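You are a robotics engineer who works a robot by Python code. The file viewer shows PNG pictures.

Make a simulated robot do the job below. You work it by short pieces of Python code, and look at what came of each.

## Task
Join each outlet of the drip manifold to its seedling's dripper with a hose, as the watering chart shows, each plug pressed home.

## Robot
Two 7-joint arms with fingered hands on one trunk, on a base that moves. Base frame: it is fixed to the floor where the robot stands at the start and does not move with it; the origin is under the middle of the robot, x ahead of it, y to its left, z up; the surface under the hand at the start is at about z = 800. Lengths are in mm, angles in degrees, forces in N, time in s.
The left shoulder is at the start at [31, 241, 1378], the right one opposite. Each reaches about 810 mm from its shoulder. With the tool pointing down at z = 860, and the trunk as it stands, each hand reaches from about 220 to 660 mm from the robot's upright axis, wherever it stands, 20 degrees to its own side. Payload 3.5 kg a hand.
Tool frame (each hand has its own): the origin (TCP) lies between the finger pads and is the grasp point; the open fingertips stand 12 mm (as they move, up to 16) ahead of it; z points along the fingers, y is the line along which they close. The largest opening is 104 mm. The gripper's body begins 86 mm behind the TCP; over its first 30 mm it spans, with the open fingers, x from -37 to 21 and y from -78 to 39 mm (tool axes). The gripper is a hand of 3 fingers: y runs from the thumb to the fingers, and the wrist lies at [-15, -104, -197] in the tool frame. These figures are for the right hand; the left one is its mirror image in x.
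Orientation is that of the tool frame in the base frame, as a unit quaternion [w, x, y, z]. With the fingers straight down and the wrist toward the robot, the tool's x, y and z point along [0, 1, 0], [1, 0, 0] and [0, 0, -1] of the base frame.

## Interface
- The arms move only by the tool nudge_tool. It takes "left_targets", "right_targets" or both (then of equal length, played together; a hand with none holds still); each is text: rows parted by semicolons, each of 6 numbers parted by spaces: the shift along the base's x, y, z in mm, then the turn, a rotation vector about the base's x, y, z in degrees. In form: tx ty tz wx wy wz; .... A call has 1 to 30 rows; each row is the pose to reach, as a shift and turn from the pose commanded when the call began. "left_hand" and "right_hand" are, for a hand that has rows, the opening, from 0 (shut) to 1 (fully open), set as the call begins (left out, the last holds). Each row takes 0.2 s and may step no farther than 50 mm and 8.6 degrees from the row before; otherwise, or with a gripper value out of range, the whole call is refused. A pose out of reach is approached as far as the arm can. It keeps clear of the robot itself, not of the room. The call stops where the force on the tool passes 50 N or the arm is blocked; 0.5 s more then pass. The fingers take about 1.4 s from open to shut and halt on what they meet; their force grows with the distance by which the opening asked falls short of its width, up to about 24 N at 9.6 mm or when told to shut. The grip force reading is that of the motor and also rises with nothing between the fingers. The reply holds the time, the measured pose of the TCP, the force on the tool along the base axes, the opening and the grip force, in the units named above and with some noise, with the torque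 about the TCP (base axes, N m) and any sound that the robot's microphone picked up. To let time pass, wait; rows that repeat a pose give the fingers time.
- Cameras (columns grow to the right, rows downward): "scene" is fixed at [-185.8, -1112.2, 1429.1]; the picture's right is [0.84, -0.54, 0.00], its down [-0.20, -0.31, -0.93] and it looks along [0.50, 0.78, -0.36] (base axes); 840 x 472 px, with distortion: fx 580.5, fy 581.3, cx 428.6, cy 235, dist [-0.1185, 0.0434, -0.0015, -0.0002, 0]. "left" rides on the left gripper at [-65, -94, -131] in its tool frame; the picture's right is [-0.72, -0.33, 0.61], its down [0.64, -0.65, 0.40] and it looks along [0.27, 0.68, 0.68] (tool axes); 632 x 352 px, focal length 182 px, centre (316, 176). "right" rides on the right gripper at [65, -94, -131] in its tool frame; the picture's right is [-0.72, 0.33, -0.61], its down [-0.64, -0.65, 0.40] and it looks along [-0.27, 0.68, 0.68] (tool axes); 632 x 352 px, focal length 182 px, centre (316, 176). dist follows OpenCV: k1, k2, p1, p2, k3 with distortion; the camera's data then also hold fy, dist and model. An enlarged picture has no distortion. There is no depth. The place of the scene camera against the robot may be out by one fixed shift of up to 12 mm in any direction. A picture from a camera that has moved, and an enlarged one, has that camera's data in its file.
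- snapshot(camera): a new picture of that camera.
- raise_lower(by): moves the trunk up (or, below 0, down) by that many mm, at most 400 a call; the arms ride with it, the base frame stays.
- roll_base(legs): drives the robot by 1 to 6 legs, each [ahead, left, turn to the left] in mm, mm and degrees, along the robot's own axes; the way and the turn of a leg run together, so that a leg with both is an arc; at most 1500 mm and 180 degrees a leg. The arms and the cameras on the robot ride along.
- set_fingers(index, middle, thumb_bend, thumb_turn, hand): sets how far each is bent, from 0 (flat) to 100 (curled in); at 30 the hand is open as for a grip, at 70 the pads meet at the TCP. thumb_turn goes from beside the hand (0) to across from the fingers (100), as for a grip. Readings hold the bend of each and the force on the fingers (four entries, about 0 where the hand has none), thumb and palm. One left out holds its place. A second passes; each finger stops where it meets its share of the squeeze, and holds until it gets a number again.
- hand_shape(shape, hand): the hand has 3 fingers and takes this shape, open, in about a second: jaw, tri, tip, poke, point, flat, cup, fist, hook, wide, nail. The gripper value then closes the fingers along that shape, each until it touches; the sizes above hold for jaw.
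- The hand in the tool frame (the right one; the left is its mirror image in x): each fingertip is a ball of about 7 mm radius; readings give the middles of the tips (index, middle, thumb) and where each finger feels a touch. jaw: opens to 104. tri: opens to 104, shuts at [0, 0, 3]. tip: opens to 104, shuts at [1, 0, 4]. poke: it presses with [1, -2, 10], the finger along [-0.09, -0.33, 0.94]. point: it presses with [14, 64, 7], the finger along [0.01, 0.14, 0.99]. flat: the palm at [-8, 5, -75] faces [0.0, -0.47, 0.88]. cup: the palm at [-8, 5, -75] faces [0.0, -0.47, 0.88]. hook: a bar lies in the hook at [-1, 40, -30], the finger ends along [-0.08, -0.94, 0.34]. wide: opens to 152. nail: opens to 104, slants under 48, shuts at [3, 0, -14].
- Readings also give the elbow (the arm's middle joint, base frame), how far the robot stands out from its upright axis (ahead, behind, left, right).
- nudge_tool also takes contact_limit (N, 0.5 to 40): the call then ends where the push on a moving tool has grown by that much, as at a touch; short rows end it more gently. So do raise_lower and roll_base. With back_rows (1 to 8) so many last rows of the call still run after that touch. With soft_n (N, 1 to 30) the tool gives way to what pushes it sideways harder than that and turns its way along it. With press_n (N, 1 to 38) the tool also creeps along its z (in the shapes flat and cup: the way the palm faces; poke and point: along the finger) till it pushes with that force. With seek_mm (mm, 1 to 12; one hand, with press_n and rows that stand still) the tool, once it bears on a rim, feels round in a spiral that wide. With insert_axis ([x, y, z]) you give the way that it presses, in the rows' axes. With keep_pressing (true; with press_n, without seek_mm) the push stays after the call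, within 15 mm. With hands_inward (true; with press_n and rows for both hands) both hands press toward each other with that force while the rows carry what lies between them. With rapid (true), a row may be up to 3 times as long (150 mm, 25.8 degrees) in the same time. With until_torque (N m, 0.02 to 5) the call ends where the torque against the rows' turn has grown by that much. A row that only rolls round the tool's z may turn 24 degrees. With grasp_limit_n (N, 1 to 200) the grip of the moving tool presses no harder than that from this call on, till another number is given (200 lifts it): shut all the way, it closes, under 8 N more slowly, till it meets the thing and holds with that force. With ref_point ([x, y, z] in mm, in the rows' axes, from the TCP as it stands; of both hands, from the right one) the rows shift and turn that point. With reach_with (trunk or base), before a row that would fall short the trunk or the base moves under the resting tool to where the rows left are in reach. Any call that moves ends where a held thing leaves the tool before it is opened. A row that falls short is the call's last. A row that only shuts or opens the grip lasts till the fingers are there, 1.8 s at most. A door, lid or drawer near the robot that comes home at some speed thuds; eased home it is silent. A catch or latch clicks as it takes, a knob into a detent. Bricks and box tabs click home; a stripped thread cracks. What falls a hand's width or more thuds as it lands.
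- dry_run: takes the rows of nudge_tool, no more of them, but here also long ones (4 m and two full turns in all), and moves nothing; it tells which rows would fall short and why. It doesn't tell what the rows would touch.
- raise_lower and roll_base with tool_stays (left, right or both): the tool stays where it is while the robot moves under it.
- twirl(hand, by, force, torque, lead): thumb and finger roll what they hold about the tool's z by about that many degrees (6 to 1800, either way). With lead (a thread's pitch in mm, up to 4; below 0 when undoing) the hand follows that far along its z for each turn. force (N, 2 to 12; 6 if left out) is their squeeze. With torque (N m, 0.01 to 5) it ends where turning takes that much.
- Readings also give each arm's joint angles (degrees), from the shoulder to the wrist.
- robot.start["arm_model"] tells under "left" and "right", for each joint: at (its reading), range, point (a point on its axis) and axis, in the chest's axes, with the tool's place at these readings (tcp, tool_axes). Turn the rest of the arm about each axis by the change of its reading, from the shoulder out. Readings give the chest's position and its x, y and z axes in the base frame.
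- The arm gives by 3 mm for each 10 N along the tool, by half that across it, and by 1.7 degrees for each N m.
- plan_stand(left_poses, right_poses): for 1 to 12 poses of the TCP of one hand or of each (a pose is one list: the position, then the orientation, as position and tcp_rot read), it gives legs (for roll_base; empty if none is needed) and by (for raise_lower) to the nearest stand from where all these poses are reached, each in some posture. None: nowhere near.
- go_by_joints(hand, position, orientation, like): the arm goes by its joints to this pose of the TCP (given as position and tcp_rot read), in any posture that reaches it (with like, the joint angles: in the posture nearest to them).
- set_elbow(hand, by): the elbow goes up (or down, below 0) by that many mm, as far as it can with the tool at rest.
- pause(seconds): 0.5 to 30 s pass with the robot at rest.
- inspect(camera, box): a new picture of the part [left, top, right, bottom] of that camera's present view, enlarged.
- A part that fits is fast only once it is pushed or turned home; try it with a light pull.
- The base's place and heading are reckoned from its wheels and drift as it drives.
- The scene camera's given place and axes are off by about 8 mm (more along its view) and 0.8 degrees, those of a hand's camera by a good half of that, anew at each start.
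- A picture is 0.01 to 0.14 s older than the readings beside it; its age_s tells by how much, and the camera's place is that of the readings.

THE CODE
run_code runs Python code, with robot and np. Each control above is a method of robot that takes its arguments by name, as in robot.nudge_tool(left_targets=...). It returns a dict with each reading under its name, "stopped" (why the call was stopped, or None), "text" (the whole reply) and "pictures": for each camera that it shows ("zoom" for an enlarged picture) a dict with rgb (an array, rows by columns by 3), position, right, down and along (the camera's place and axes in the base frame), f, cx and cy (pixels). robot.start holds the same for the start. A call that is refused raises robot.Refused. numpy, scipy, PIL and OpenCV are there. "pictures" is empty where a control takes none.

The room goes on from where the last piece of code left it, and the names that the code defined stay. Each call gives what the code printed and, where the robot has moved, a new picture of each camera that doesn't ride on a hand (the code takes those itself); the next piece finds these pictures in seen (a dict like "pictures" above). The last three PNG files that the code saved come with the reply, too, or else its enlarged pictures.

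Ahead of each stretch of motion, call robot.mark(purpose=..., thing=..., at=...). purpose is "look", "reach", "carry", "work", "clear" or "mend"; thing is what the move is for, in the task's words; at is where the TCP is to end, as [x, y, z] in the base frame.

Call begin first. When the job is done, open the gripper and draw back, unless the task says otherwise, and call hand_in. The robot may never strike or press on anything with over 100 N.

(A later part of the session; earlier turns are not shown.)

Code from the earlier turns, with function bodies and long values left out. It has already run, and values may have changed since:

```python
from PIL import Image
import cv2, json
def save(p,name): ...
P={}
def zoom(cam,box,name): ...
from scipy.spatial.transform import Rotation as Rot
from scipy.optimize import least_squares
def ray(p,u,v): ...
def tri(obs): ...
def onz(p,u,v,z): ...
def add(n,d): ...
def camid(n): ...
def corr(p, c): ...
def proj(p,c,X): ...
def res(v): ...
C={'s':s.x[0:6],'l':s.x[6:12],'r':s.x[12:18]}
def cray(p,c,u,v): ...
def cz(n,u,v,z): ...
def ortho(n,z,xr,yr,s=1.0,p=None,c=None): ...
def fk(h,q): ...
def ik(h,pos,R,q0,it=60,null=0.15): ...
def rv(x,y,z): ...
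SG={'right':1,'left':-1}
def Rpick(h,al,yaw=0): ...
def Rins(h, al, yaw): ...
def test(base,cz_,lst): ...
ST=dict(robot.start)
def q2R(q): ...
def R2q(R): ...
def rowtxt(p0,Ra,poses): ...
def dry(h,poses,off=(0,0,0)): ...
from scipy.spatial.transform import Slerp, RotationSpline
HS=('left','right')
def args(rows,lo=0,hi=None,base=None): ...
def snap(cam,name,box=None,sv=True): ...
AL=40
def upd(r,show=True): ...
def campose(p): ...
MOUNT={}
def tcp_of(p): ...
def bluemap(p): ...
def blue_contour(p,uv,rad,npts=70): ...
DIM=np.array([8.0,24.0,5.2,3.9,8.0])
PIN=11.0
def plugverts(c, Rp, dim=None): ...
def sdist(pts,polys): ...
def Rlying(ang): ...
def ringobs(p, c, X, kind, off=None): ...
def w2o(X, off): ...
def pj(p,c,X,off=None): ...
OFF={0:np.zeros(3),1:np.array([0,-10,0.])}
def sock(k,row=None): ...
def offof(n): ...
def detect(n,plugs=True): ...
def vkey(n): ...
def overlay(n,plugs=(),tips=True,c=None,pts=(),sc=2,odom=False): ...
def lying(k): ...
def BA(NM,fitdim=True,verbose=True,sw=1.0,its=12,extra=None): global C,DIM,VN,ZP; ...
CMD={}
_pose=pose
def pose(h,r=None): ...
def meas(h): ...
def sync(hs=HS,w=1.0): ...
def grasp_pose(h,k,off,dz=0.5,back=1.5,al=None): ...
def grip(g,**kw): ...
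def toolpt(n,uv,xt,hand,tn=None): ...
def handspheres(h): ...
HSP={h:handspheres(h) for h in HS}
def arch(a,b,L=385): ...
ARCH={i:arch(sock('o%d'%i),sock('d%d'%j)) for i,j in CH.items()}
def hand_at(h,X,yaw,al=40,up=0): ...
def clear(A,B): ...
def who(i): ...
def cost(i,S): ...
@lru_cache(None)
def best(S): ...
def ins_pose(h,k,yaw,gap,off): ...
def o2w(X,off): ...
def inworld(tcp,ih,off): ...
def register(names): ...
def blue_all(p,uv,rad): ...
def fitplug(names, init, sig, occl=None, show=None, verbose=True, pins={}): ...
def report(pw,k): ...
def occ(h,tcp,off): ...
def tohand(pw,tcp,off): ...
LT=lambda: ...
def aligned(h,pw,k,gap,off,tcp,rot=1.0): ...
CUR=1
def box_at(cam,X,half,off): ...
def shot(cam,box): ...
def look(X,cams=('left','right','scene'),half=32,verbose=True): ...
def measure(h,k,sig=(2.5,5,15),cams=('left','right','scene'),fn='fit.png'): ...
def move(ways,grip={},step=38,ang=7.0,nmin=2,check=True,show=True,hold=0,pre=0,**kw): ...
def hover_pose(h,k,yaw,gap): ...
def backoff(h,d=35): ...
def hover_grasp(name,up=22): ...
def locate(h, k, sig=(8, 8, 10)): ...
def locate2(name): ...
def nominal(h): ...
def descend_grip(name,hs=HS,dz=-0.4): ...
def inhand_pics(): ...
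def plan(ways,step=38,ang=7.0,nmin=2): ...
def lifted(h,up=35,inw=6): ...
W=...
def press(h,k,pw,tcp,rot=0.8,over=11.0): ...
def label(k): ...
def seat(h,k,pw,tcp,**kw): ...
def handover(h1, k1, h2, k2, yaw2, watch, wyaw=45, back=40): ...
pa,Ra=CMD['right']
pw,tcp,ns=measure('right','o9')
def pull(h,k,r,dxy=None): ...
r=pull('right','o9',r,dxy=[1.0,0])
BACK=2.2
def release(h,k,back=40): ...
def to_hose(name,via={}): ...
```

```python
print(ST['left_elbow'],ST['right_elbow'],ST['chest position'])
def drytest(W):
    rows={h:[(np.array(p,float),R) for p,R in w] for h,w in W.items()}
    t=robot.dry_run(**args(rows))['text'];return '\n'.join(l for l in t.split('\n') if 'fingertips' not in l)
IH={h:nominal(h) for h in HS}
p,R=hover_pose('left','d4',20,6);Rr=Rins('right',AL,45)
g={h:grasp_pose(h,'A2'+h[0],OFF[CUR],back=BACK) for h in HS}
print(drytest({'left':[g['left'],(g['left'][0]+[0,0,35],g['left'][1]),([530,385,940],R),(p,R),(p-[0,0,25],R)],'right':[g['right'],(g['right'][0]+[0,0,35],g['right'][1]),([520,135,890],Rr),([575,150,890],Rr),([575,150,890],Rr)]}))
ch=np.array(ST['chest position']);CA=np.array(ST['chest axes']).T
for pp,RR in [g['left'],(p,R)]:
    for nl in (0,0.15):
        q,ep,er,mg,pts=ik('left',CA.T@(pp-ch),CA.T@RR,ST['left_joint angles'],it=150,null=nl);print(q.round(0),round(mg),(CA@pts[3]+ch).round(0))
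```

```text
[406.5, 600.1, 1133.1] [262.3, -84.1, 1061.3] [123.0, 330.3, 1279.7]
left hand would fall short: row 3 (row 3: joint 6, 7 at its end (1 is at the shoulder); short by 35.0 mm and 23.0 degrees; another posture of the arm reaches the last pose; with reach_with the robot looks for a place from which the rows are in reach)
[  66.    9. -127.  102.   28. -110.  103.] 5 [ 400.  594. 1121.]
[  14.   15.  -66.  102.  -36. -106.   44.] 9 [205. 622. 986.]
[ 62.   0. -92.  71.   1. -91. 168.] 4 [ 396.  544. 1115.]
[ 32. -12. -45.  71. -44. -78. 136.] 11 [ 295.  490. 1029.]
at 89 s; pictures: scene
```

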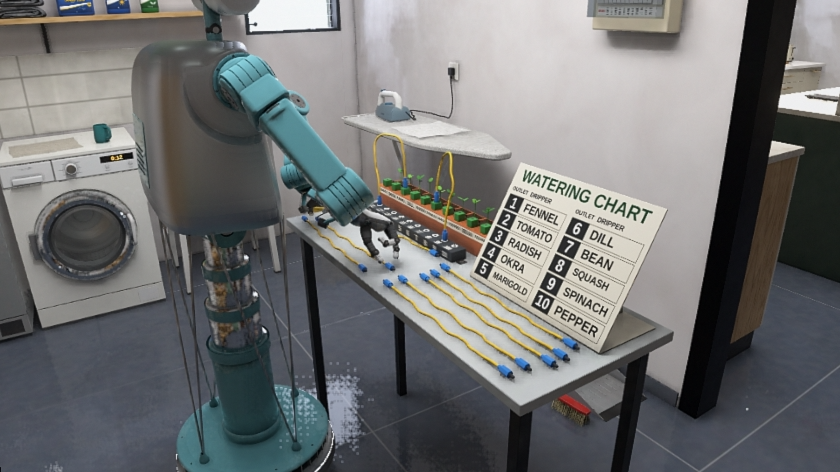

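```python
r=upd(robot.set_elbow(hand='left',by=-150));r=upd(robot.set_elbow(hand='right',by=-60));print(r['left_elbow'],r['right_elbow'])
sync(w=0.6)
g={h:grasp_pose(h,'A2'+h[0],OFF[CUR],back=BACK) for h in HS}
t=drytest({'left':[g['left'],(g['left'][0]+[0,0,35],g['left'][1]),([530,385,940],R),(p,R),(p-[0,0,25],R)],'right':[g['right'],(g['right'][0]+[0,0,35],g['right'][1]),([520,135,890],Rr),([575,150,890],Rr),([575,150,890],Rr)]});print(t)
if 'short' not in t:
    locate2('A2');ok=descend_grip('A2');inhand_pics();print(ok)
```

```text
t 90.0 stop: None base [96.0, 327.7, 0.2]
  left [427.8, 488.8, 835.1] F [0.7, 0.4, -0.3] w 28.2 g 0.0 q [65, 12, -121, 107, 25, -114, 98]
  right [436.6, 65.4, 834.9] F [0.5, 1.8, -0.3] w 28.2 g 0.0 q [33, 41, -85, 118, -13, -106, 62]
  ! left hand out of reach, approached as far as the arm can: row 1
t 91.4 stop: None base [96.0, 327.7, 0.2]
  left [427.7, 488.7, 834.9] F [-0.1, 0.6, 1.5] w 28.2 g 0.0 q [65, 12, -121, 107, 25, -114, 98]
  right [436.8, 66.1, 834.7] F [-0.6, -0.7, -0.3] w 28.2 g 0.1 q [3, 30, -48, 117, -34, -94, 34]
[397.8, 615.5, 1119.0] [157.0, -39.9, 1003.9]
left hand would fall short: row 3 (row 3: joint 6, 7 at its end (1 is at the shoulder); short by 35.0 mm and 23.0 degrees; another posture of the arm reaches the last pose; with reach_with the robot looks for a place from which the rows are in reach)
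at 91 s; pictures: scene
```

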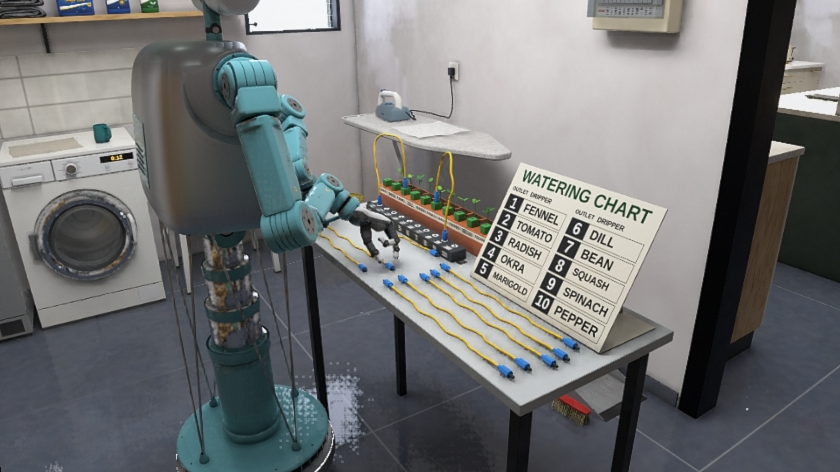

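```python
def swivel(h,p,R,q0,n=70,d=2.0,sgn=1):
    ch=np.array(ST['chest position']);CA=np.array(ST['chest axes']).T;pc=CA.T@(p-ch);Rc=CA.T@R;q=np.array(q0,float);out=[];prev=None
    for k in range(n):
        for it in range(12):
            pp,RR,pts,axs=fk(h,q);e=np.r_[(pc-pp)/200,Rot.from_matrix(Rc@RR.T).as_rotvec()];J=np.vstack([np.cross(axs,pp-pts).T/200,axs.T])
            q=q+np.degrees(np.linalg.pinv(J)@e)
        out.append((q.copy(),CA@pts[3]+ch));nv=np.linalg.svd(J)[2][-1]
        if prev is None: nv=nv*np.sign(nv[2])*sgn
        else: nv=nv*np.sign(nv@prev)
        prev=nv;q=q+nv*d
    return out
p0,Rl=CMD['left']
for nm,pp,RR in [('now',p0,Rl),('low',p0-[0,0,22],Rl),('pitch-8',p0,rv(0,-8,0)@Rl),('pitch+8',p0,rv(0,8,0)@Rl),('roll-8',p0,rv(-8,0,0)@Rl),('yaw-8',p0,rv(0,0,-8)@Rl),('yaw+8',p0,rv(0,0,8)@Rl)]:
    o=swivel('left',pp,RR,ST['left_joint angles']);print(nm,round(min(q[5] for q,e in o),1),o[-1][0].round(0),o[-1][1].round(0))
```

```text
now -119.3 [   5.   10.  -54.  107.  -47. -101.   32.] [163. 599. 977.]
low -116.0 [  4.   9. -53. 103. -48. -97.  35.] [156. 594. 976.]
pitch-8 -121.8 [  4.  12. -57. 106. -53. -99.  40.] [155. 608. 978.]
pitch+8 -117.8 [   7.    7.  -50.  106.  -41. -104.   25.] [174. 588. 977.]
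roll-8 -113.9 [  3.  12. -50. 113. -41. -97.  34.] [151. 612. 978.]
yaw-8 -115.6 [  4.  14. -56. 111. -45. -97.  29.] [158. 621. 980.]
yaw+8 -122.6 [   6.    6.  -52.  103.  -48. -105.   35.] [170. 578. 976.]
at 91 s; pictures: none, as the robot has not moved
```

```python
locate2('A2');ok=descend_grip('A2');inhand_pics();print(ok)
assert ok
robot.mark(purpose='carry',thing='hose plug to DILL dripper',at=[680,333,927])
def mid(Ra,Rb,t): return Slerp([0,1],Rot.from_matrix(np.array([Ra,Rb])))(t).as_matrix()
p,R=hover_pose('left','d4',20,6)
W={'left':[lifted('left'),([490,450,890],mid(CMD['left'][1],R,0.45))],'right':[lifted('right'),([480,105,872],mid(CMD['right'][1],Rr,0.45))]}
r=move(W,step=30)
r=upd(robot.set_elbow(hand='left',by=-170));print(r['left_elbow'])
print(drytest({'left':[([560,365,945],R),(p,R),(p-[0,0,25],R)],'right':[([540,135,890],Rr),([575,150,890],Rr),([575,150,890],Rr)]}))
```

```text
locate A2l [428.6 496.3  91.4] d [ 0.1 -0.   0.1] cost 4.7
 locate A2r [441.6  66.2 -88. ] d [ 1.9 -0.2 -0.2] cost 6.3
left meas-cmd [ 0.2 -0.7 -0.1] [0.4 0.6 0.9]
right meas-cmd [ 0.5  0.2 -0. ] [0.3 0.2 0.6]
 down [('left', [426.6, 486.7, 811.4], [-0.3, 0.1, 1.6], 1.9, 0.1), ('right', [437.7, 65.5, 811.3], [0.0, 0.9, 2.5], 0.4, 1.7)]
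 grip [('left', 13.1, 2.6, 1.0, [0.2, 14.2, 5.0], [-0.4, -17.7, 3.3]), ('right', 14.1, 2.0, 0.9, [-0.2, 16.0, 4.3], [-0.1, -14.0, 2.4])]
False
Traceback (most recent call last):
  File "code50", line 3, in <module>
    assert ok
           ^^
AssertionError
at 93 s; pictures: scene, loc.png, ih.png
```

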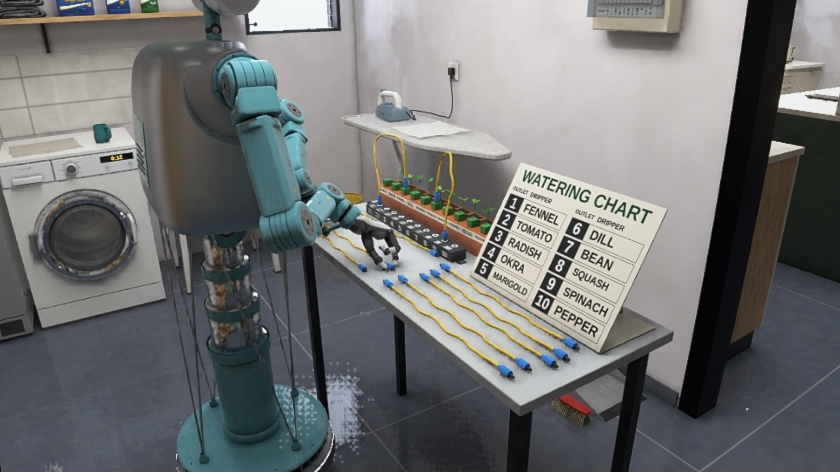

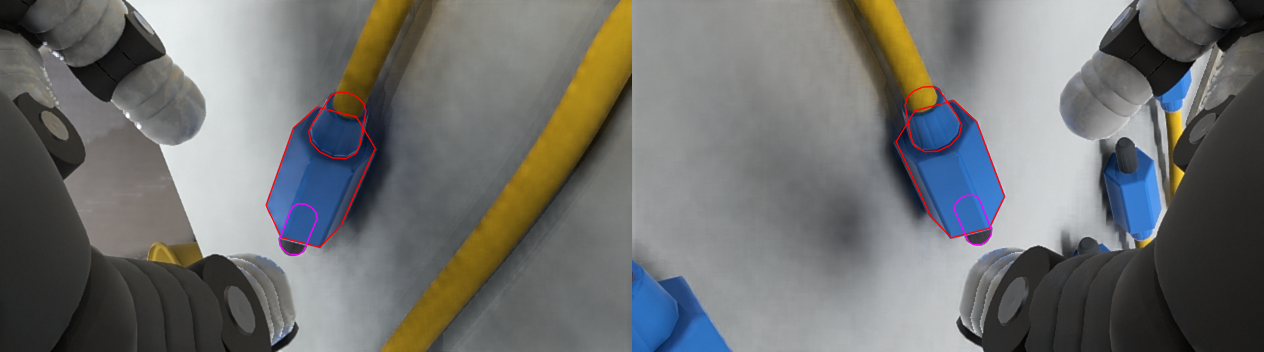

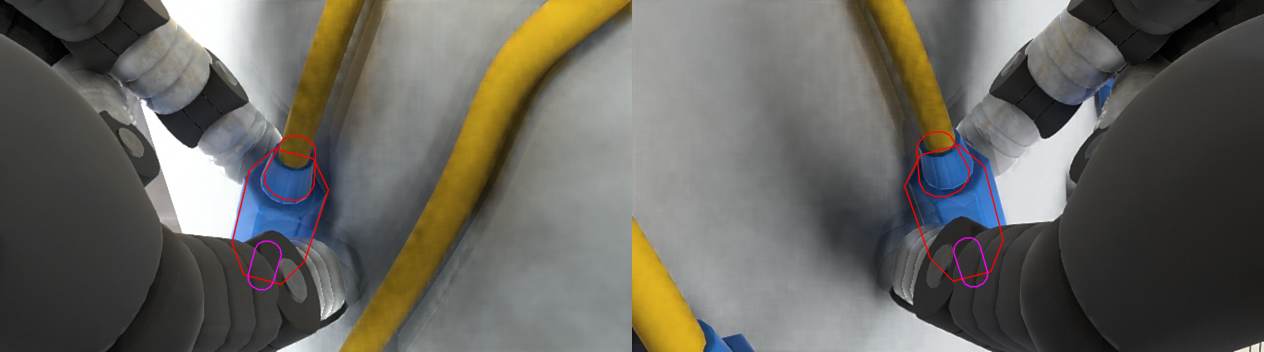

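```python
def closed_ok(r,hs=HS):
    print(' grip',[(h,r[h+'_grip_width'],r[h+'_finger forces'][0],r[h+'_finger forces'][4],r[h+'_fingertips'][0],r[h+'_fingertips'][2]) for h in hs])
    return all(5<r[h+'_grip_width']<14 and r[h+'_finger forces'][0]>5 for h in hs)
def descend_grip(name,hs=HS,dz=-0.2):
    G={}
    for h in hs:
        g=grasp_pose(h,name+h[0],OFF[CUR],dz=dz,back=BACK)
        e=0.5*((meas(h)[0]-CMD[h][0])+(np.array(ST[h+'_position'])-CMD[h][0]))
        G[h]=(g[0]-0.7*e,g[1])
    r=move({h:[(G[h][0]+[0,0,8],G[h][1]),G[h]] for h in hs},step=9,ang=3,show=False)
    print(' down',[(h,r[h+'_position'],r[h+'_wrist_force'],r[h+'_finger forces'][0],r[h+'_finger forces'][4]) for h in hs])
    a={}
    for h in hs: a[h+'_targets']='0 0 0 0 0 0; 0 0 0 0 0 0; 0 0 0 0 0 0';a[h+'_hand']=0
    r=upd(robot.nudge_tool(**a),False)
    for h in hs: IH[h]=nominal(h)
    return closed_ok(r,hs)
r=upd(robot.pause(seconds=0.5),False);ok=closed_ok(r);inhand_pics()
assert ok
robot.mark(purpose='carry',thing='hose plug to DILL dripper',at=[680,333,927])
def mid(Ra,Rb,t): return Slerp([0,1],Rot.from_matrix(np.array([Ra,Rb])))(t).as_matrix()
p,R=hover_pose('left','d4',20,6)
W={'left':[lifted('left'),([490,450,890],mid(CMD['left'][1],R,0.45))],'right':[lifted('right'),([480,105,872],mid(CMD['right'][1],Rr,0.45))]}
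r=move(W,step=30)
r=upd(robot.set_elbow(hand='left',by=-170));print(r['left_elbow'])
print(drytest({'left':[([560,365,945],R),(p,R),(p-[0,0,25],R)],'right':[([540,135,890],Rr),([575,150,890],Rr),([575,150,890],Rr)]}))
```

```text
grip [('left', 8.0, 23.3, 19.8, [-1.1, 9.4, 3.8], [0.2, -13.3, 3.3]), ('right', 12.4, 16.8, 15.7, [0.1, 12.9, 2.8], [0.0, -10.7, 3.0])]
t 96.4 stop: None base [96.0, 327.7, 0.2]
  left [490.7, 450.1, 889.9] F [-0.5, -0.1, -1.0] w 7.2 g 10.7 q [72, 18, -116, 115, 22, -112, 138]
  right [481.0, 104.6, 872.6] F [0.1, -0.8, -0.5] w 12.0 g 10.8 q [-4, 28, -29, 127, -19, -80, 58]
t 97.5 stop: None base [96.0, 327.7, 0.2]
  left [490.3, 450.1, 889.9] F [-0.6, -0.3, -0.7] w 6.3 g 10.9 q [64, 21, -107, 115, 13, -115, 128]
  right [480.7, 104.3, 872.7] F [-0.2, 0.0, -0.1] w 12.1 g 11.2 q [-4, 28, -29, 127, -19, -80, 58]
  ! left hand out of reach, approached as far as the arm can: row 1
[389.9, 653.4, 1124.4]
every row is in reach
at 97 s; pictures: scene, ih.png
```

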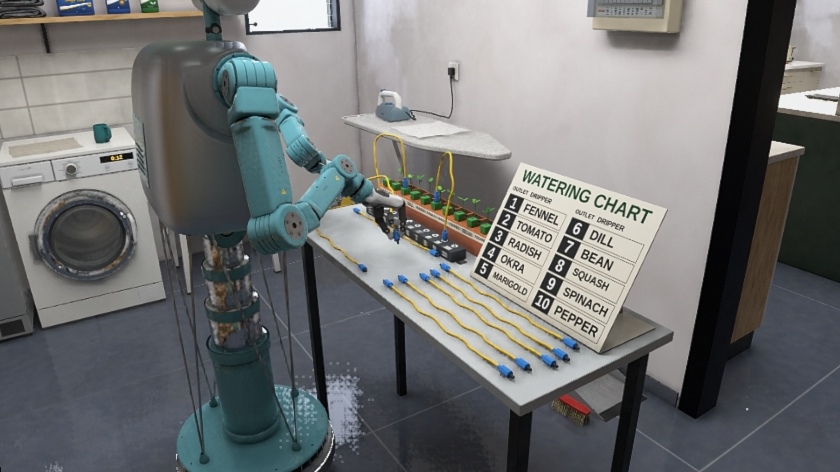

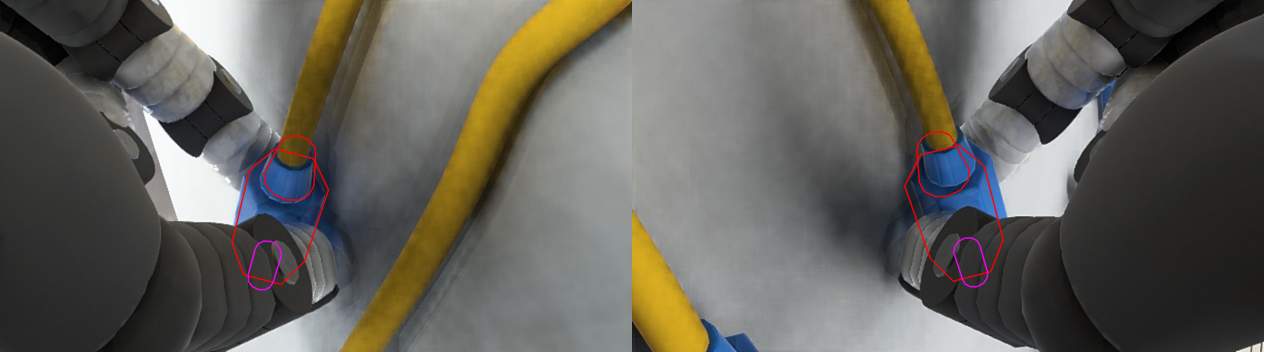

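```python
inhand_pics()
for pp in ([560,365,945],[590,355,945],[620,345,945],p):
    o=swivel('left',np.array(pp,float),R,[62,0,-92,80,1,-95,165],n=45);print(pp,round(min(q[5] for q,e in o),1),[(q.round(0).tolist(),round(e[2])) for q,e in o[::15]])
```

```text
[560, 365, 945] -113.9 [([57.0, 11.0, -96.0, 104.0, -4.0, -114.0, 172.0], 1091), ([43.0, 11.0, -82.0, 104.0, -20.0, -111.0, 157.0], 1045), ([29.0, 7.0, -67.0, 104.0, -35.0, -104.0, 143.0], 1008)]
[590, 355, 945] -109.1 [([58.0, 9.0, -94.0, 97.0, -2.0, -109.0, 171.0], 1098), ([45.0, 8.0, -79.0, 97.0, -18.0, -107.0, 156.0], 1051), ([31.0, 4.0, -64.0, 97.0, -34.0, -100.0, 142.0], 1014)]
[620, 345, 945] -104.1 [([60.0, 6.0, -93.0, 90.0, -1.0, -104.0, 169.0], 1105), ([46.0, 5.0, -77.0, 90.0, -17.0, -102.0, 155.0], 1058), ([34.0, 0.0, -62.0, 90.0, -33.0, -96.0, 141.0], 1022)]
[678.90226956 333.40653418 926.72086575] -91.1 [([61.0, 0.0, -91.0, 71.0, 0.0, -91.0, 167.0], 1112), ([49.0, -1.0, -74.0, 71.0, -17.0, -89.0, 155.0], 1072), ([38.0, -7.0, -56.0, 71.0, -33.0, -84.0, 143.0], 1041)]
at 97 s; pictures: ih.png
```

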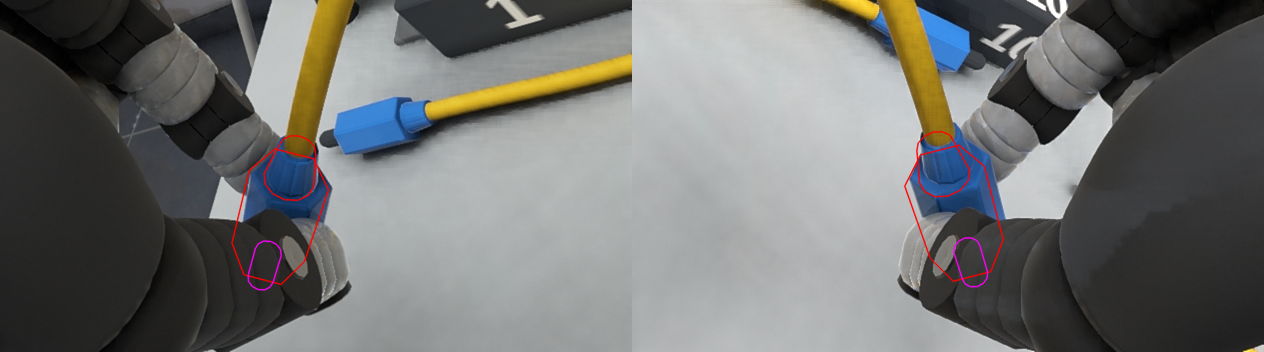

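```python
DONE=[1,9]
def pathclear(W,**kw):
    rows=plan(W,step=12,ang=3);o={}
    for h,w in rows.items():
        best=(999,)
        for i,(pp,RR) in enumerate(w):
            S=HSP[h].copy();S[:,:3]=o2w(S[:,:3]@RR.T+pp,OFF[CUR])
            for j in DONE: best=min(best,(round(clear(S,ARCH[j]),1),j,pp.round().tolist()))
        o[h]=best
    if len(rows)==2:
        o['hands']=round(min(clear(np.c_[HSP['left'][:,:3]@a[1].T+a[0],HSP['left'][:,3]],np.c_[HSP['right'][:,:3]@b[1].T+b[0],HSP['right'][:,3]]) for a,b in zip(rows['left'],rows['right'])))
    print(' clearance',o);return o
sync(w=0.6)
p,R=hover_pose('left','d4',20,7)
W={'left':[([570,352,945],R),(p+[-18,2,16],R),(p,R)],'right':[([535,130,890],Rr),([562,150,890],Rr),([565,152,890],Rr)]}
pathclear(W)
r=move(W,step=30)
r=upd(robot.set_elbow(hand='left',by=-90));print(r['left_elbow'])
pw,tcp,ns=measure('left','d4')
```

```text
clearance {'left': (np.float64(13.8), 1, [679.0, 333.0, 928.0]), 'right': (np.float64(48.3), 9, [565.0, 152.0, 890.0]), 'hands': 65}
t 100.9 stop: None base [96.0, 327.7, 0.2]
  left [679.3, 332.9, 926.1] F [0.5, 0.2, 0.0] w 5.8 g 10.8 q [54, -1, -80, 70, -10, -90, 159]
  right [565.5, 151.6, 890.5] F [0.0, 0.0, -0.7] w 12.1 g 10.8 q [-8, 13, -14, 115, -12, -44, 89]
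t 102.4 stop: None base [96.0, 327.7, 0.2]
  left [680.8, 332.5, 924.5] F [0.0, 0.6, -1.3] w 6.1 g 10.7 q [37, -8, -53, 70, -36, -82, 141]
  right [565.8, 151.7, 890.0] F [-0.5, -0.3, -0.1] w 12.1 g 11.4 q [-8, 13, -14, 115, -12, -44, 89]
  ! left hand out of reach, approached as far as the arm can: row 1
[316.0, 506.8, 1037.9]
 reg left [-0.3, 0.6, 0.5, -0.1, 0.1, 0.0] 5 0.27
 reg right [-0.9, 0.2, 0.3, 0.1, -0.1, 0.1] 18 0.21
 reg scene [0.3, 0.4, -0.7, 0.0, -0.0, 0.0] 4 0.13
 fit d [ -2.3  -3.   -0.    4.8  -5.7 -11.4] sd [0.4 0.3 0.2 1.2 1.5 2.3] cost 418.8 [('l284', 90), ('r290', 90), ('s296', 78)]
 tip-socket [-2.77 -5.76  6.41] axis tilt [-6.  -4.3]
 in hand [ 2.3 -4.9  5. ] [ 0.806 -0.107  0.581] tcp [680.8 332.3 926.9] cmd [678.9 333.4 927.7]
at 103 s; pictures: scene, fit.png
```

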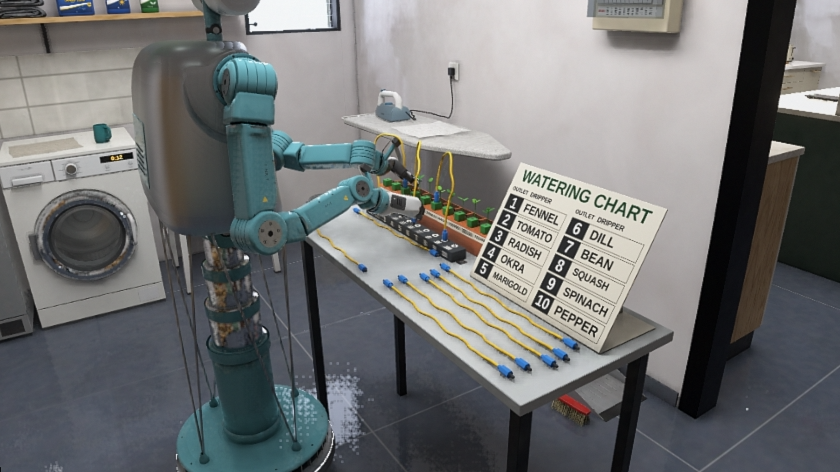

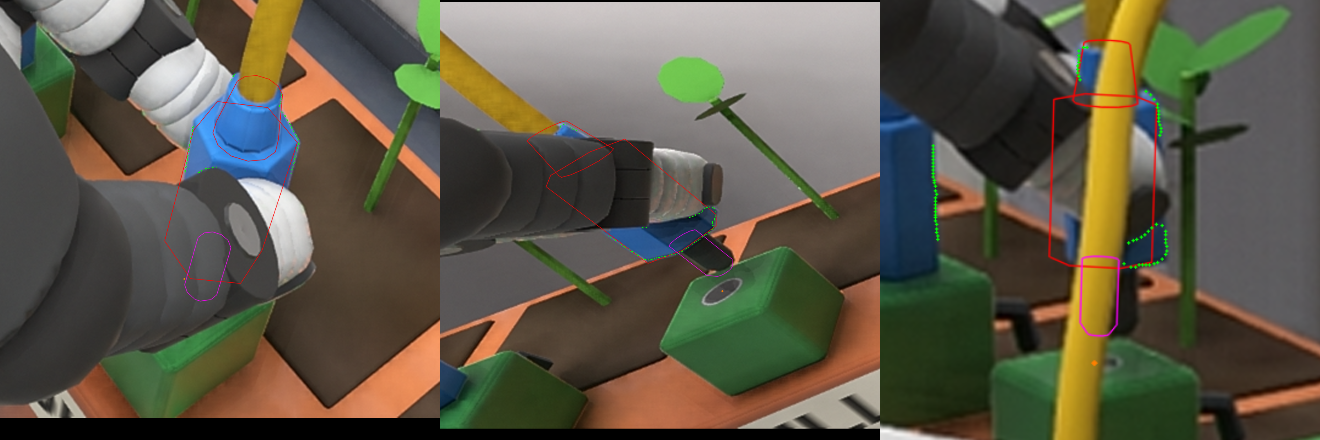

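```python
import inspect as _i
def fitplug(names,init,sig,occl=None,show=None,verbose=True,pins={},gate=6.0):
    c0,Rp0=init;D=[];V0=plugverts(c0,Rp0)
    others=[plugverts(sock(k)+[0,0,DIM[1]/2],np.diag([1.,-1,-1])) for k in SEATED if np.linalg.norm(sock(k)[:2]-c0[:2])>20]
    for n in names:
        p=P[n];c=p.get('c',C[p['cam'][0]]);off=offof(n);o,Rc=corr(p,c);z=(w2o(c0,off)[0]-o)@Rc[:,2]
        if z<30: continue
        dd=np.linalg.norm(w2o(c0,off)[0]-o);uv=pj(p,c,c0-3*Rp0[:,2],off)[0];k=p['f']/z;ct=blue_all(p,uv,20*k*dd/z)
        if len(ct): ct=ct[sdist(ct,[pj(p,c,v,off) for v in V0])/k<gate*dd/z]
        for Vs in others:
            if len(ct) and (w2o(Vs[0].mean(0),off)[0]-o)@Rc[:,2]>40: ct=ct[sdist(ct,[pj(p,c,v,off) for v in Vs])/k>1.5]
        if occl is not None and len(ct):
            S=w2o(occl[:,:3],off)-o;ds=np.linalg.norm(S,axis=1);fr=ds<dd+2
            rays=np.c_[(ct[:,0]-p['cx'])/p['f'],(ct[:,1]-p['cy'])/p['f'],np.ones(len(ct))]@Rc.T;rays/=np.linalg.norm(rays,axis=1)[:,None]
            if fr.any(): ct=ct[(np.linalg.norm(np.cross(rays[:,None],S[None,fr]),axis=2)-occl[fr,3]).min(1)>0.3]
        if len(ct)>=8: D.append((n,p,c,off,ct[np.linspace(0,len(ct)-1,min(len(ct),90)).astype(int)],k,min(1,len(ct)/k/25)))
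    def mk(x): return c0+x[:3],Rp0@Rot.from_rotvec(np.radians(x[3:])).as_matrix()
    sg=np.array([sig[0]]*3+[sig[1]]*2+[sig[2]])
    def f(x,s):
        V=plugverts(*mk(x));r=[x/sg]
        for n,p,c,off,ct,k,w in D:
            d=sdist(ct,[pj(p,c,v,off) for v in V])/k/s
            e=np.where(d>0,np.sqrt(4*np.log1p(d*d/4)),-np.sqrt(d*d/(1+d*d/2)))
            r.append(e*s/0.2*np.sqrt(10*w/len(ct)))
        for n,uv in pins.items():
            p=P[n];cc,Rp=mk(x);o,Rc=corr(p,p['c']);k=p['f']/np.linalg.norm(cc-o)
            r.append((pj(p,p['c'],cc+Rp[:,2]*(DIM[1]/2+PIN-2.5),offof(n))[0]-uv)/k/0.15)
        return np.concatenate(r)
    bestr=None
    for roll in (0,25,-25):
        x=np.array([0,0,0,0,0,roll*1.])
        for s in (1.5,0.6,0.25): so=least_squares(f,x,args=(s,),max_nfev=25);x=so.x
        if bestr is None or so.cost<bestr.cost: bestr=so
    x=bestr.x;cov=np.linalg.inv(bestr.jac.T@bestr.jac);pw=mk(x);LAST['cost']=bestr.cost;LAST['n']=len(D)
    if verbose: print(' fit d',x.round(1),'sd',np.sqrt(np.diag(cov)).round(1),'cost %.1f'%bestr.cost,[(d[0],len(d[4])) for d in D])
    if show:
        ims=[]
        for n in names:
            p=P[n];c=p.get('c',C[p['cam'][0]]);off=offof(n);o,Rc=corr(p,c);z=(w2o(c0,off)[0]-o)@Rc[:,2]
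            if z<30: continue
            k=p['f']/z*np.linalg.norm(w2o(c0,off)[0]-o)/z;uv=pj(p,c,pw[0]+6*pw[1][:,2],off)[0];sc=max(1,int(round(440/(64*k))))
            im=overlay(n,[pw],tips=False,c=c,pts=show[1:],sc=sc)
            for d in D:
                if d[0]==n:
                    for q in d[4]: cv2.circle(im,(int((q[0]+.5)*sc),int((q[1]+.5)*sc)),1,(0,255,0),-1)
            hw=32*k*sc;M=np.array([[220/hw,0,220-uv[0]*sc*220/hw],[0,220/hw,220-uv[1]*sc*220/hw]])
            ims.append(cv2.warpAffine(im,M,(440,440),flags=cv2.INTER_LINEAR))
        Image.fromarray(np.hstack(ims)).save(show[0])
    return pw
LAST={};SEATED=['d3','o1','d6','o9']
IH['left']=nominal('left')
pw,tcp,ns=measure('left','d4')
```

```text
reg left [-0.3, 0.6, 0.5, -0.1, 0.1, 0.0] 5 0.28
 reg right [-0.9, 0.2, 0.3, 0.1, -0.1, 0.1] 18 0.22
 reg scene [0.4, 0.4, -0.8, 0.0, -0.0, 0.0] 4 0.13
 fit d [ 0.7 -1.  -1.2 -1.5 -0.6 -0.4] sd [0.3 0.2 0.2 0.6 1.2 2.3] cost 24.2 [('l297', 90), ('r303', 90), ('s309', 52)]
 tip-socket [ 3.12 -2.48  5.  ] axis tilt [ 1.3 -1.1]
 in hand [ 1.9 -2.   7.4] [ 0.748 -0.01   0.663] tcp [680.8 332.3 926.9] cmd [678.9 333.4 927.7]
at 103 s; pictures: fit.png
```

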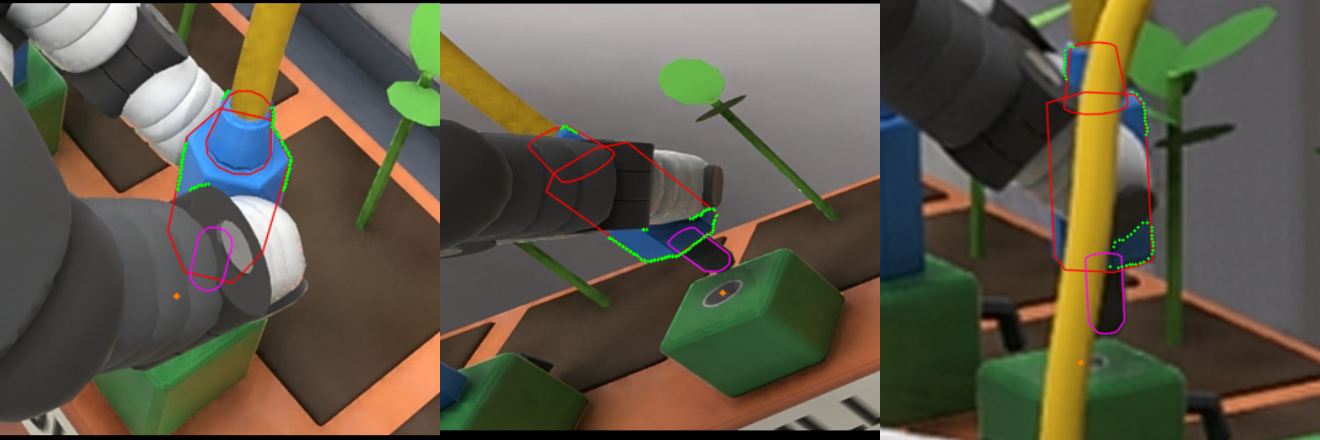

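```python
def press(h,k,pw,tcp,rot=0.8,over=11.5):
    pa,Ra=aligned(h,pw,k,2.5,OFF[CUR],tcp,rot=rot);sh=np.array([-1.4,0.5*SG[h],0])
    r=move({h:[(pa,Ra),(pa-[0,0,8],Ra),(pa+sh-[0,0,2.5+PIN+over],Ra)]},step=3,ang=2,contact_limit=25,show=False)
    snapd='snap' in r['text'];print(' press',h,k,'snap',snapd,'F',r[h+'_wrist_force'],'z',r[h+'_position'][2],'cmd',round(CMD[h][0][2],1),r['stopped'])
    return snapd,r
def seat(h,k,pw,tcp,**kw):
    robot.mark(purpose='work',thing='press plug into '+label(k),at=(w2o(sock(k),OFF[CUR])[0]+[0,0,16]).round().tolist())
    ok,r=press(h,k,pw,tcp,**kw)
    if ok: r=pull(h,k,r,dxy=[0.9,-0.3*SG[h]])
    pw,tcp,ns=measure(h,k)
    d=(pw[0]+pw[1][:,2]*LT()-sock(k))[2]
    good=ok and r[h+'_wrist_force'][2]<-1.2 and d<-9.3
    if good and k not in SEATED: SEATED.append(k)
    print(' SEATED' if good else ' NOT CONFIRMED');return good,pw,tcp,r
good,pw,tcp,r=seat('left','d4',pw,tcp)
```

```text
! heard: snap
 press left d4 snap True F [1.7, 2.0, 13.4] z 908.3 cmd 900.3 None
 pull F [0.4, -1.8, -2.5] z 909.6 []
 reg left [-0.0, 0.1, 0.8, 0.1, 0.1, -0.1] 3 0.29
 reg right [-0.9, 0.2, 0.3, 0.1, -0.1, 0.1] 15 0.24
 reg scene [-0.0, 0.0, 0.4, 0.0, -0.0, 0.0] 3 0.14
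 fit d [ 1.4  0.3  0.8 -1.5  0.5  1.8] sd [0.2 0.2 0.2 0.6 1.1 2. ] cost 16.8 [('l310', 90), ('r316', 90), ('s322', 50)]
 tip-socket [  0.46   0.41 -11.02] axis tilt [ 1.6 -0.1]
 in hand [ 0.5 -1.2  7.8] [ 0.731 -0.001  0.682] tcp [676.8 334.4 910.3] cmd [675.8 335.3 910.6]
 SEATED
at 107 s; pictures: scene, fit.png
```

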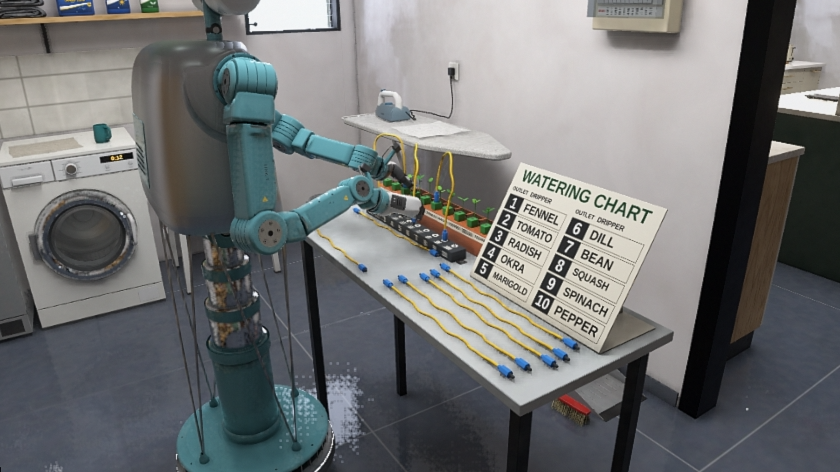

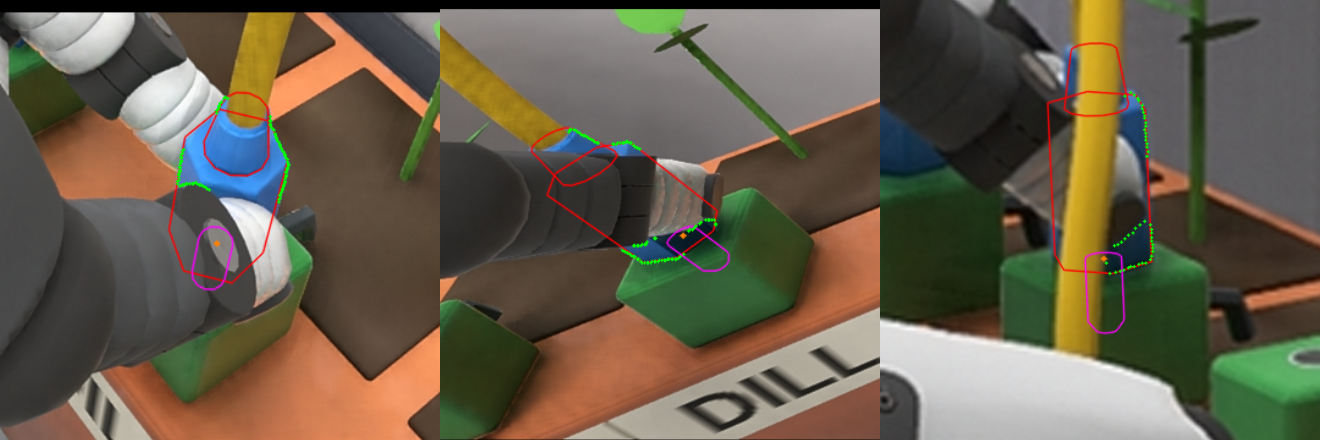

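```python
def handover(h1,k1,h2,k2,yaw2,watch,wyaw=45,back=40,out=60,minclear=0):
    b=backoff(h1,back);d1=-b[1][:,2]*[1,1,0];d1/=np.linalg.norm(d1)
    p,R=hover_pose(h2,k2,yaw2,7);d=-R[:,2]*[1,1,0];d/=np.linalg.norm(d)
    Rw=Rins(h1,AL,wyaw);c2=CMD[h2]
    W={h1:[b,(b[0]+d1*out,b[1]),(watch,Rw),(watch,Rw)],h2:[c2,(c2[0]+0.25*(p+d*30-c2[0]),mid(c2[1],R,0.3)),(p+d*16+[0,0,12],R),(p,R)]}
    o=pathclear(W);t=drytest(W)
    if 'short' in t or min(o['left'][0],o['right'][0])<minclear or o['hands']<20: print(t);raise Exception('check')
    robot.mark(purpose='clear',thing='plug in '+label(k1),at=list(watch))
    move({h1:[b]},grip={h1:0.26},pre=1,step=22,show=False)
    robot.mark(purpose='carry',thing='hose plug to '+label(k2),at=p.round().tolist())
    move({h:w[1:] for h,w in W.items()},step=28)
    sync(w=0.5)
    return measure(h2,k2)
pw,tcp,ns=handover('left','d4','right','o6',40,[560,385,895])
```

```text
clearance {'left': (np.float64(15.6), 1, [674.0, 336.0, 913.0]), 'right': (np.float64(47.9), 9, [618.0, 218.0, 865.0]), 'hands': 64}
t 111.5 stop: None base [96.0, 327.7, 0.2]
  left [561.1, 383.2, 895.5] F [-0.4, 1.0, 0.7] w 30.6 g 0.1 q [35, 28, -78, 109, -23, -77, 147]
  right [616.9, 218.9, 865.2] F [0.2, -0.8, -0.7] w 11.8 g 11.5 q [8, 10, -32, 98, -31, -51, 115]
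 reg left [0.4, 0.9, 1.2, -0.0, 0.0, 0.0] 13 0.48
 reg right [0.4, -0.3, -0.7, 0.0, 0.0, -0.0] 8 0.18
 reg scene [-0.3, 0.0, 1.0, 0.0, 0.0, 0.0] 9 0.17
 fit d [-0.1 -1.5  1.8  0.4  1.2 -0.4] sd [0.1 0.1 0.1 0.5 0.8 1.6] cost 16.0 [('l323', 90), ('r329', 90), ('s335', 38)]
 tip-socket [ 0.89 -0.18  7.64] axis tilt [ 1.4 -0.6]
 in hand [-0.8 -0.2  4. ] [-0.761  0.021  0.649] tcp [618.7 219.4 864.2] cmd [618.5 218.7 864.8]
at 112 s; pictures: scene, fit.png
```

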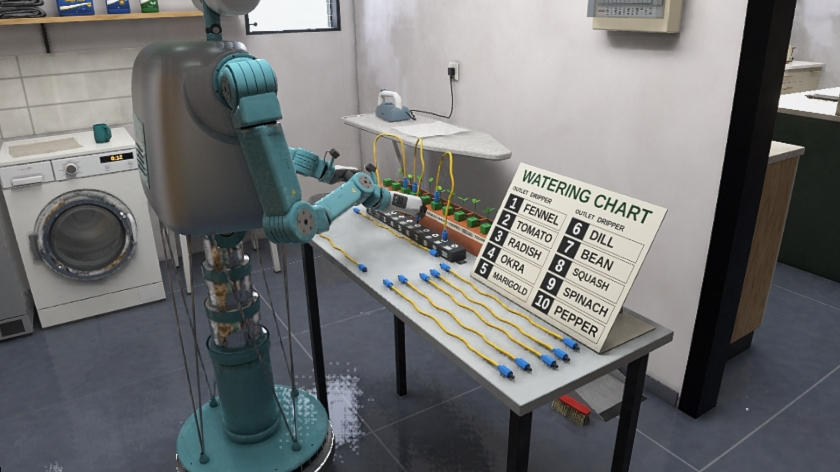

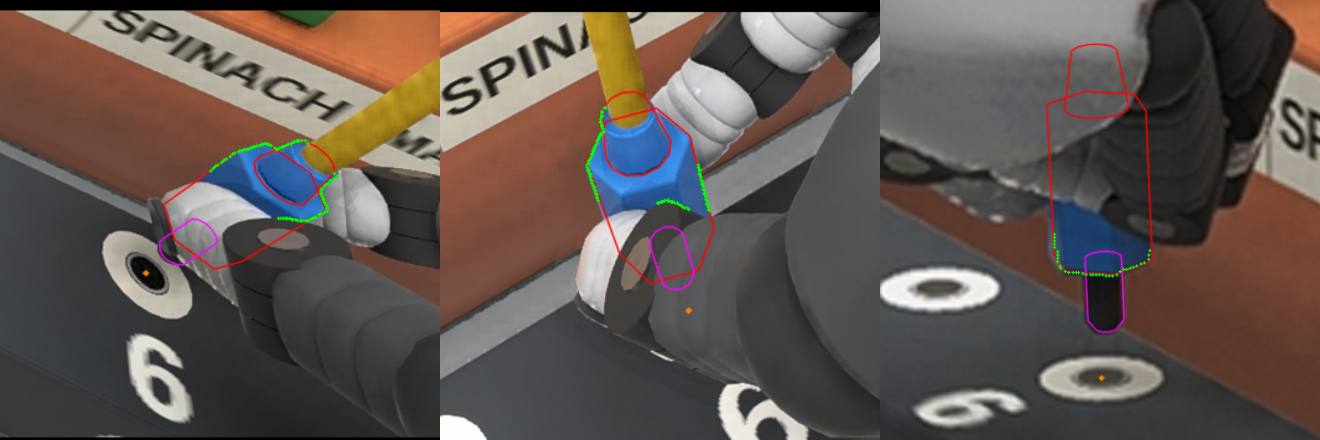

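```python
good,pw,tcp,r=seat('right','o6',pw,tcp)
def picktest(name,off=None,shift=(0,0,0)):
    W={}
    for h in HS:
        g=grasp_pose(h,name+h[0],OFF[CUR],back=BACK);W[h]=[(g[0]+[0,0,47]-shift,g[1]),(g[0]-shift,g[1])]
        o=swivel(h,g[0]+[0,0,22]-shift,g[1],[10,20,-50,110,-35,-100,35],n=1);print(h,o[0][0].round(0))
    print(drytest(W))
picktest('A1');picktest('A5');print(ST['left_elbow'],ST['right_elbow'])
```

```text
! heard: snap
 press right o6 snap True F [-2.5, -3.1, 14.1] z 844.0 cmd 834.7 None
 pull F [0.1, -0.6, -0.4] z 846.3 []
 pull2 F [0.2, -0.3, -3.2] z 846.6 []
 reg left [0.4, 0.8, 1.1, -0.1, 0.0, 0.0] 11 0.4
 reg right [-0.4, -0.3, 0.2, 0.0, -0.1, 0.1] 8 0.12
 reg scene [-0.0, -0.1, 0.1, -0.0, -0.0, 0.0] 5 0.13
 fit d [ 1.3  1.2 -0.1 -1.2  0.6  0.6] sd [0.1 0.1 0.1 0.5 0.7 1.5] cost 12.5 [('l336', 90), ('r342', 90), ('s348', 37)]
 tip-socket [ -0.07  -0.56 -10.29] axis tilt [-0.5 -1.3]
 in hand [ 0.3 -0.3  5.5] [-0.774  0.031  0.633] tcp [617.3 218.1 846.5] cmd [617.6 218.8 847.5]
 SEATED
left [   3.   22.  -60.  117.  -43. -101.   35.]
right [  -1.   26.  -55.  120.  -43. -103.   39.]
every row is in reach
left [ 26.   7. -50.  85. -32. -92.  33.]
right [ 23.  21. -45.  93. -24. -84.  29.]
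every row is in reach
[289.9, 692.4, 1041.9] [197.4, 43.8, 982.9]
at 117 s; pictures: scene, fit.png
```

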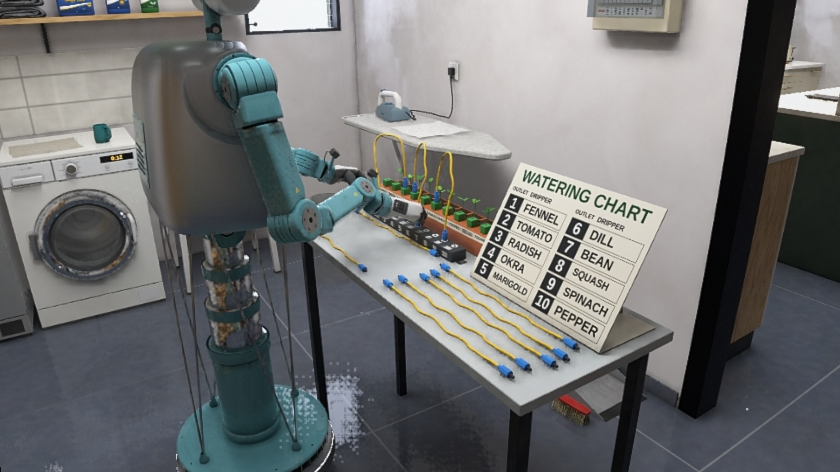

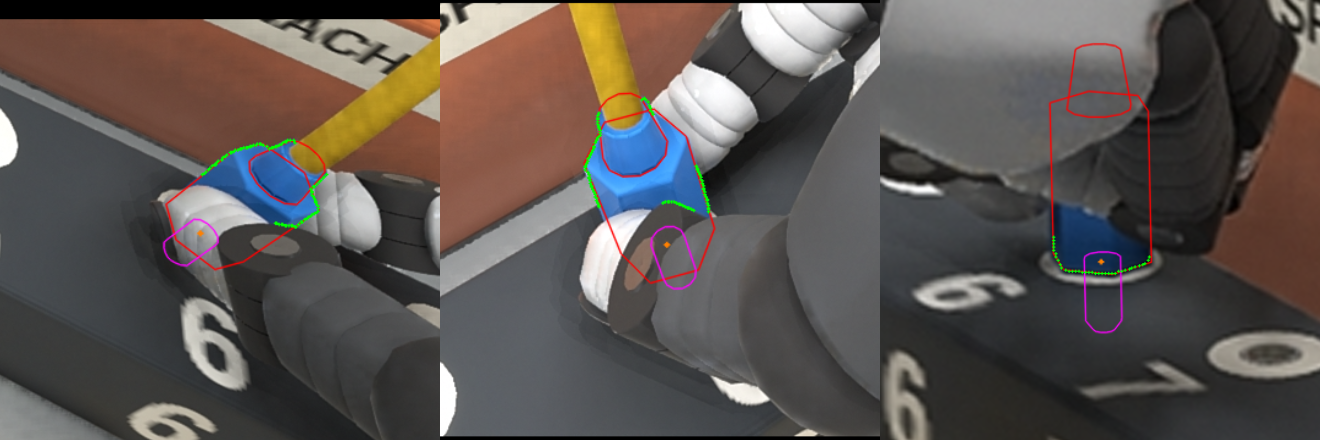

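```python
DONE=[1,9,6]
release('right','o6')
r=upd(robot.set_elbow(hand='left',by=-70));print(r['left_elbow'])
def showarch(ns,fn='arch.png',sc=1):
    ims=[]
    for n in ns:
        p=P[n];im=np.asarray(p['rgb']).astype(np.uint8).copy();c=p.get('c',C[p['cam'][0]]);o,Rc=corr(p,c)
        for j in DONE:
            X=ARCH[j][:60,:3];X=X[(w2o(X,offof(n))-o)@Rc[:,2]>20]
            if len(X):
                for uv in pj(p,c,X,offof(n)): cv2.circle(im,(int(uv[0]),int(uv[1])),1,(255,0,0),-1)
        ims.append(cv2.copyMakeBorder(im,0,475-im.shape[0],0,0,cv2.BORDER_CONSTANT))
    Image.fromarray(np.hstack(ims)).save(fn)
ns3=[shot('left',None),shot('right',None),shot('scene',[340,115,520,250])]
showarch(ns3[:2],'a1.png');showarch(ns3[2:],'a2.png')
```

```text
t 120.5 stop: None base [96.0, 327.7, 0.2]
  left [559.9, 384.0, 895.9] F [0.4, -0.3, 0.2] w 30.6 g 0.0 q [8, 14, -45, 109, -32, -62, 117]
  right [594.2, 198.4, 874.4] F [0.0, -0.9, -1.4] w 28.0 g 0.0 q [6, 18, -34, 105, -28, -55, 117]
[183.0, 622.1, 982.5]
at 121 s; pictures: scene, a1.png, a2.png
```

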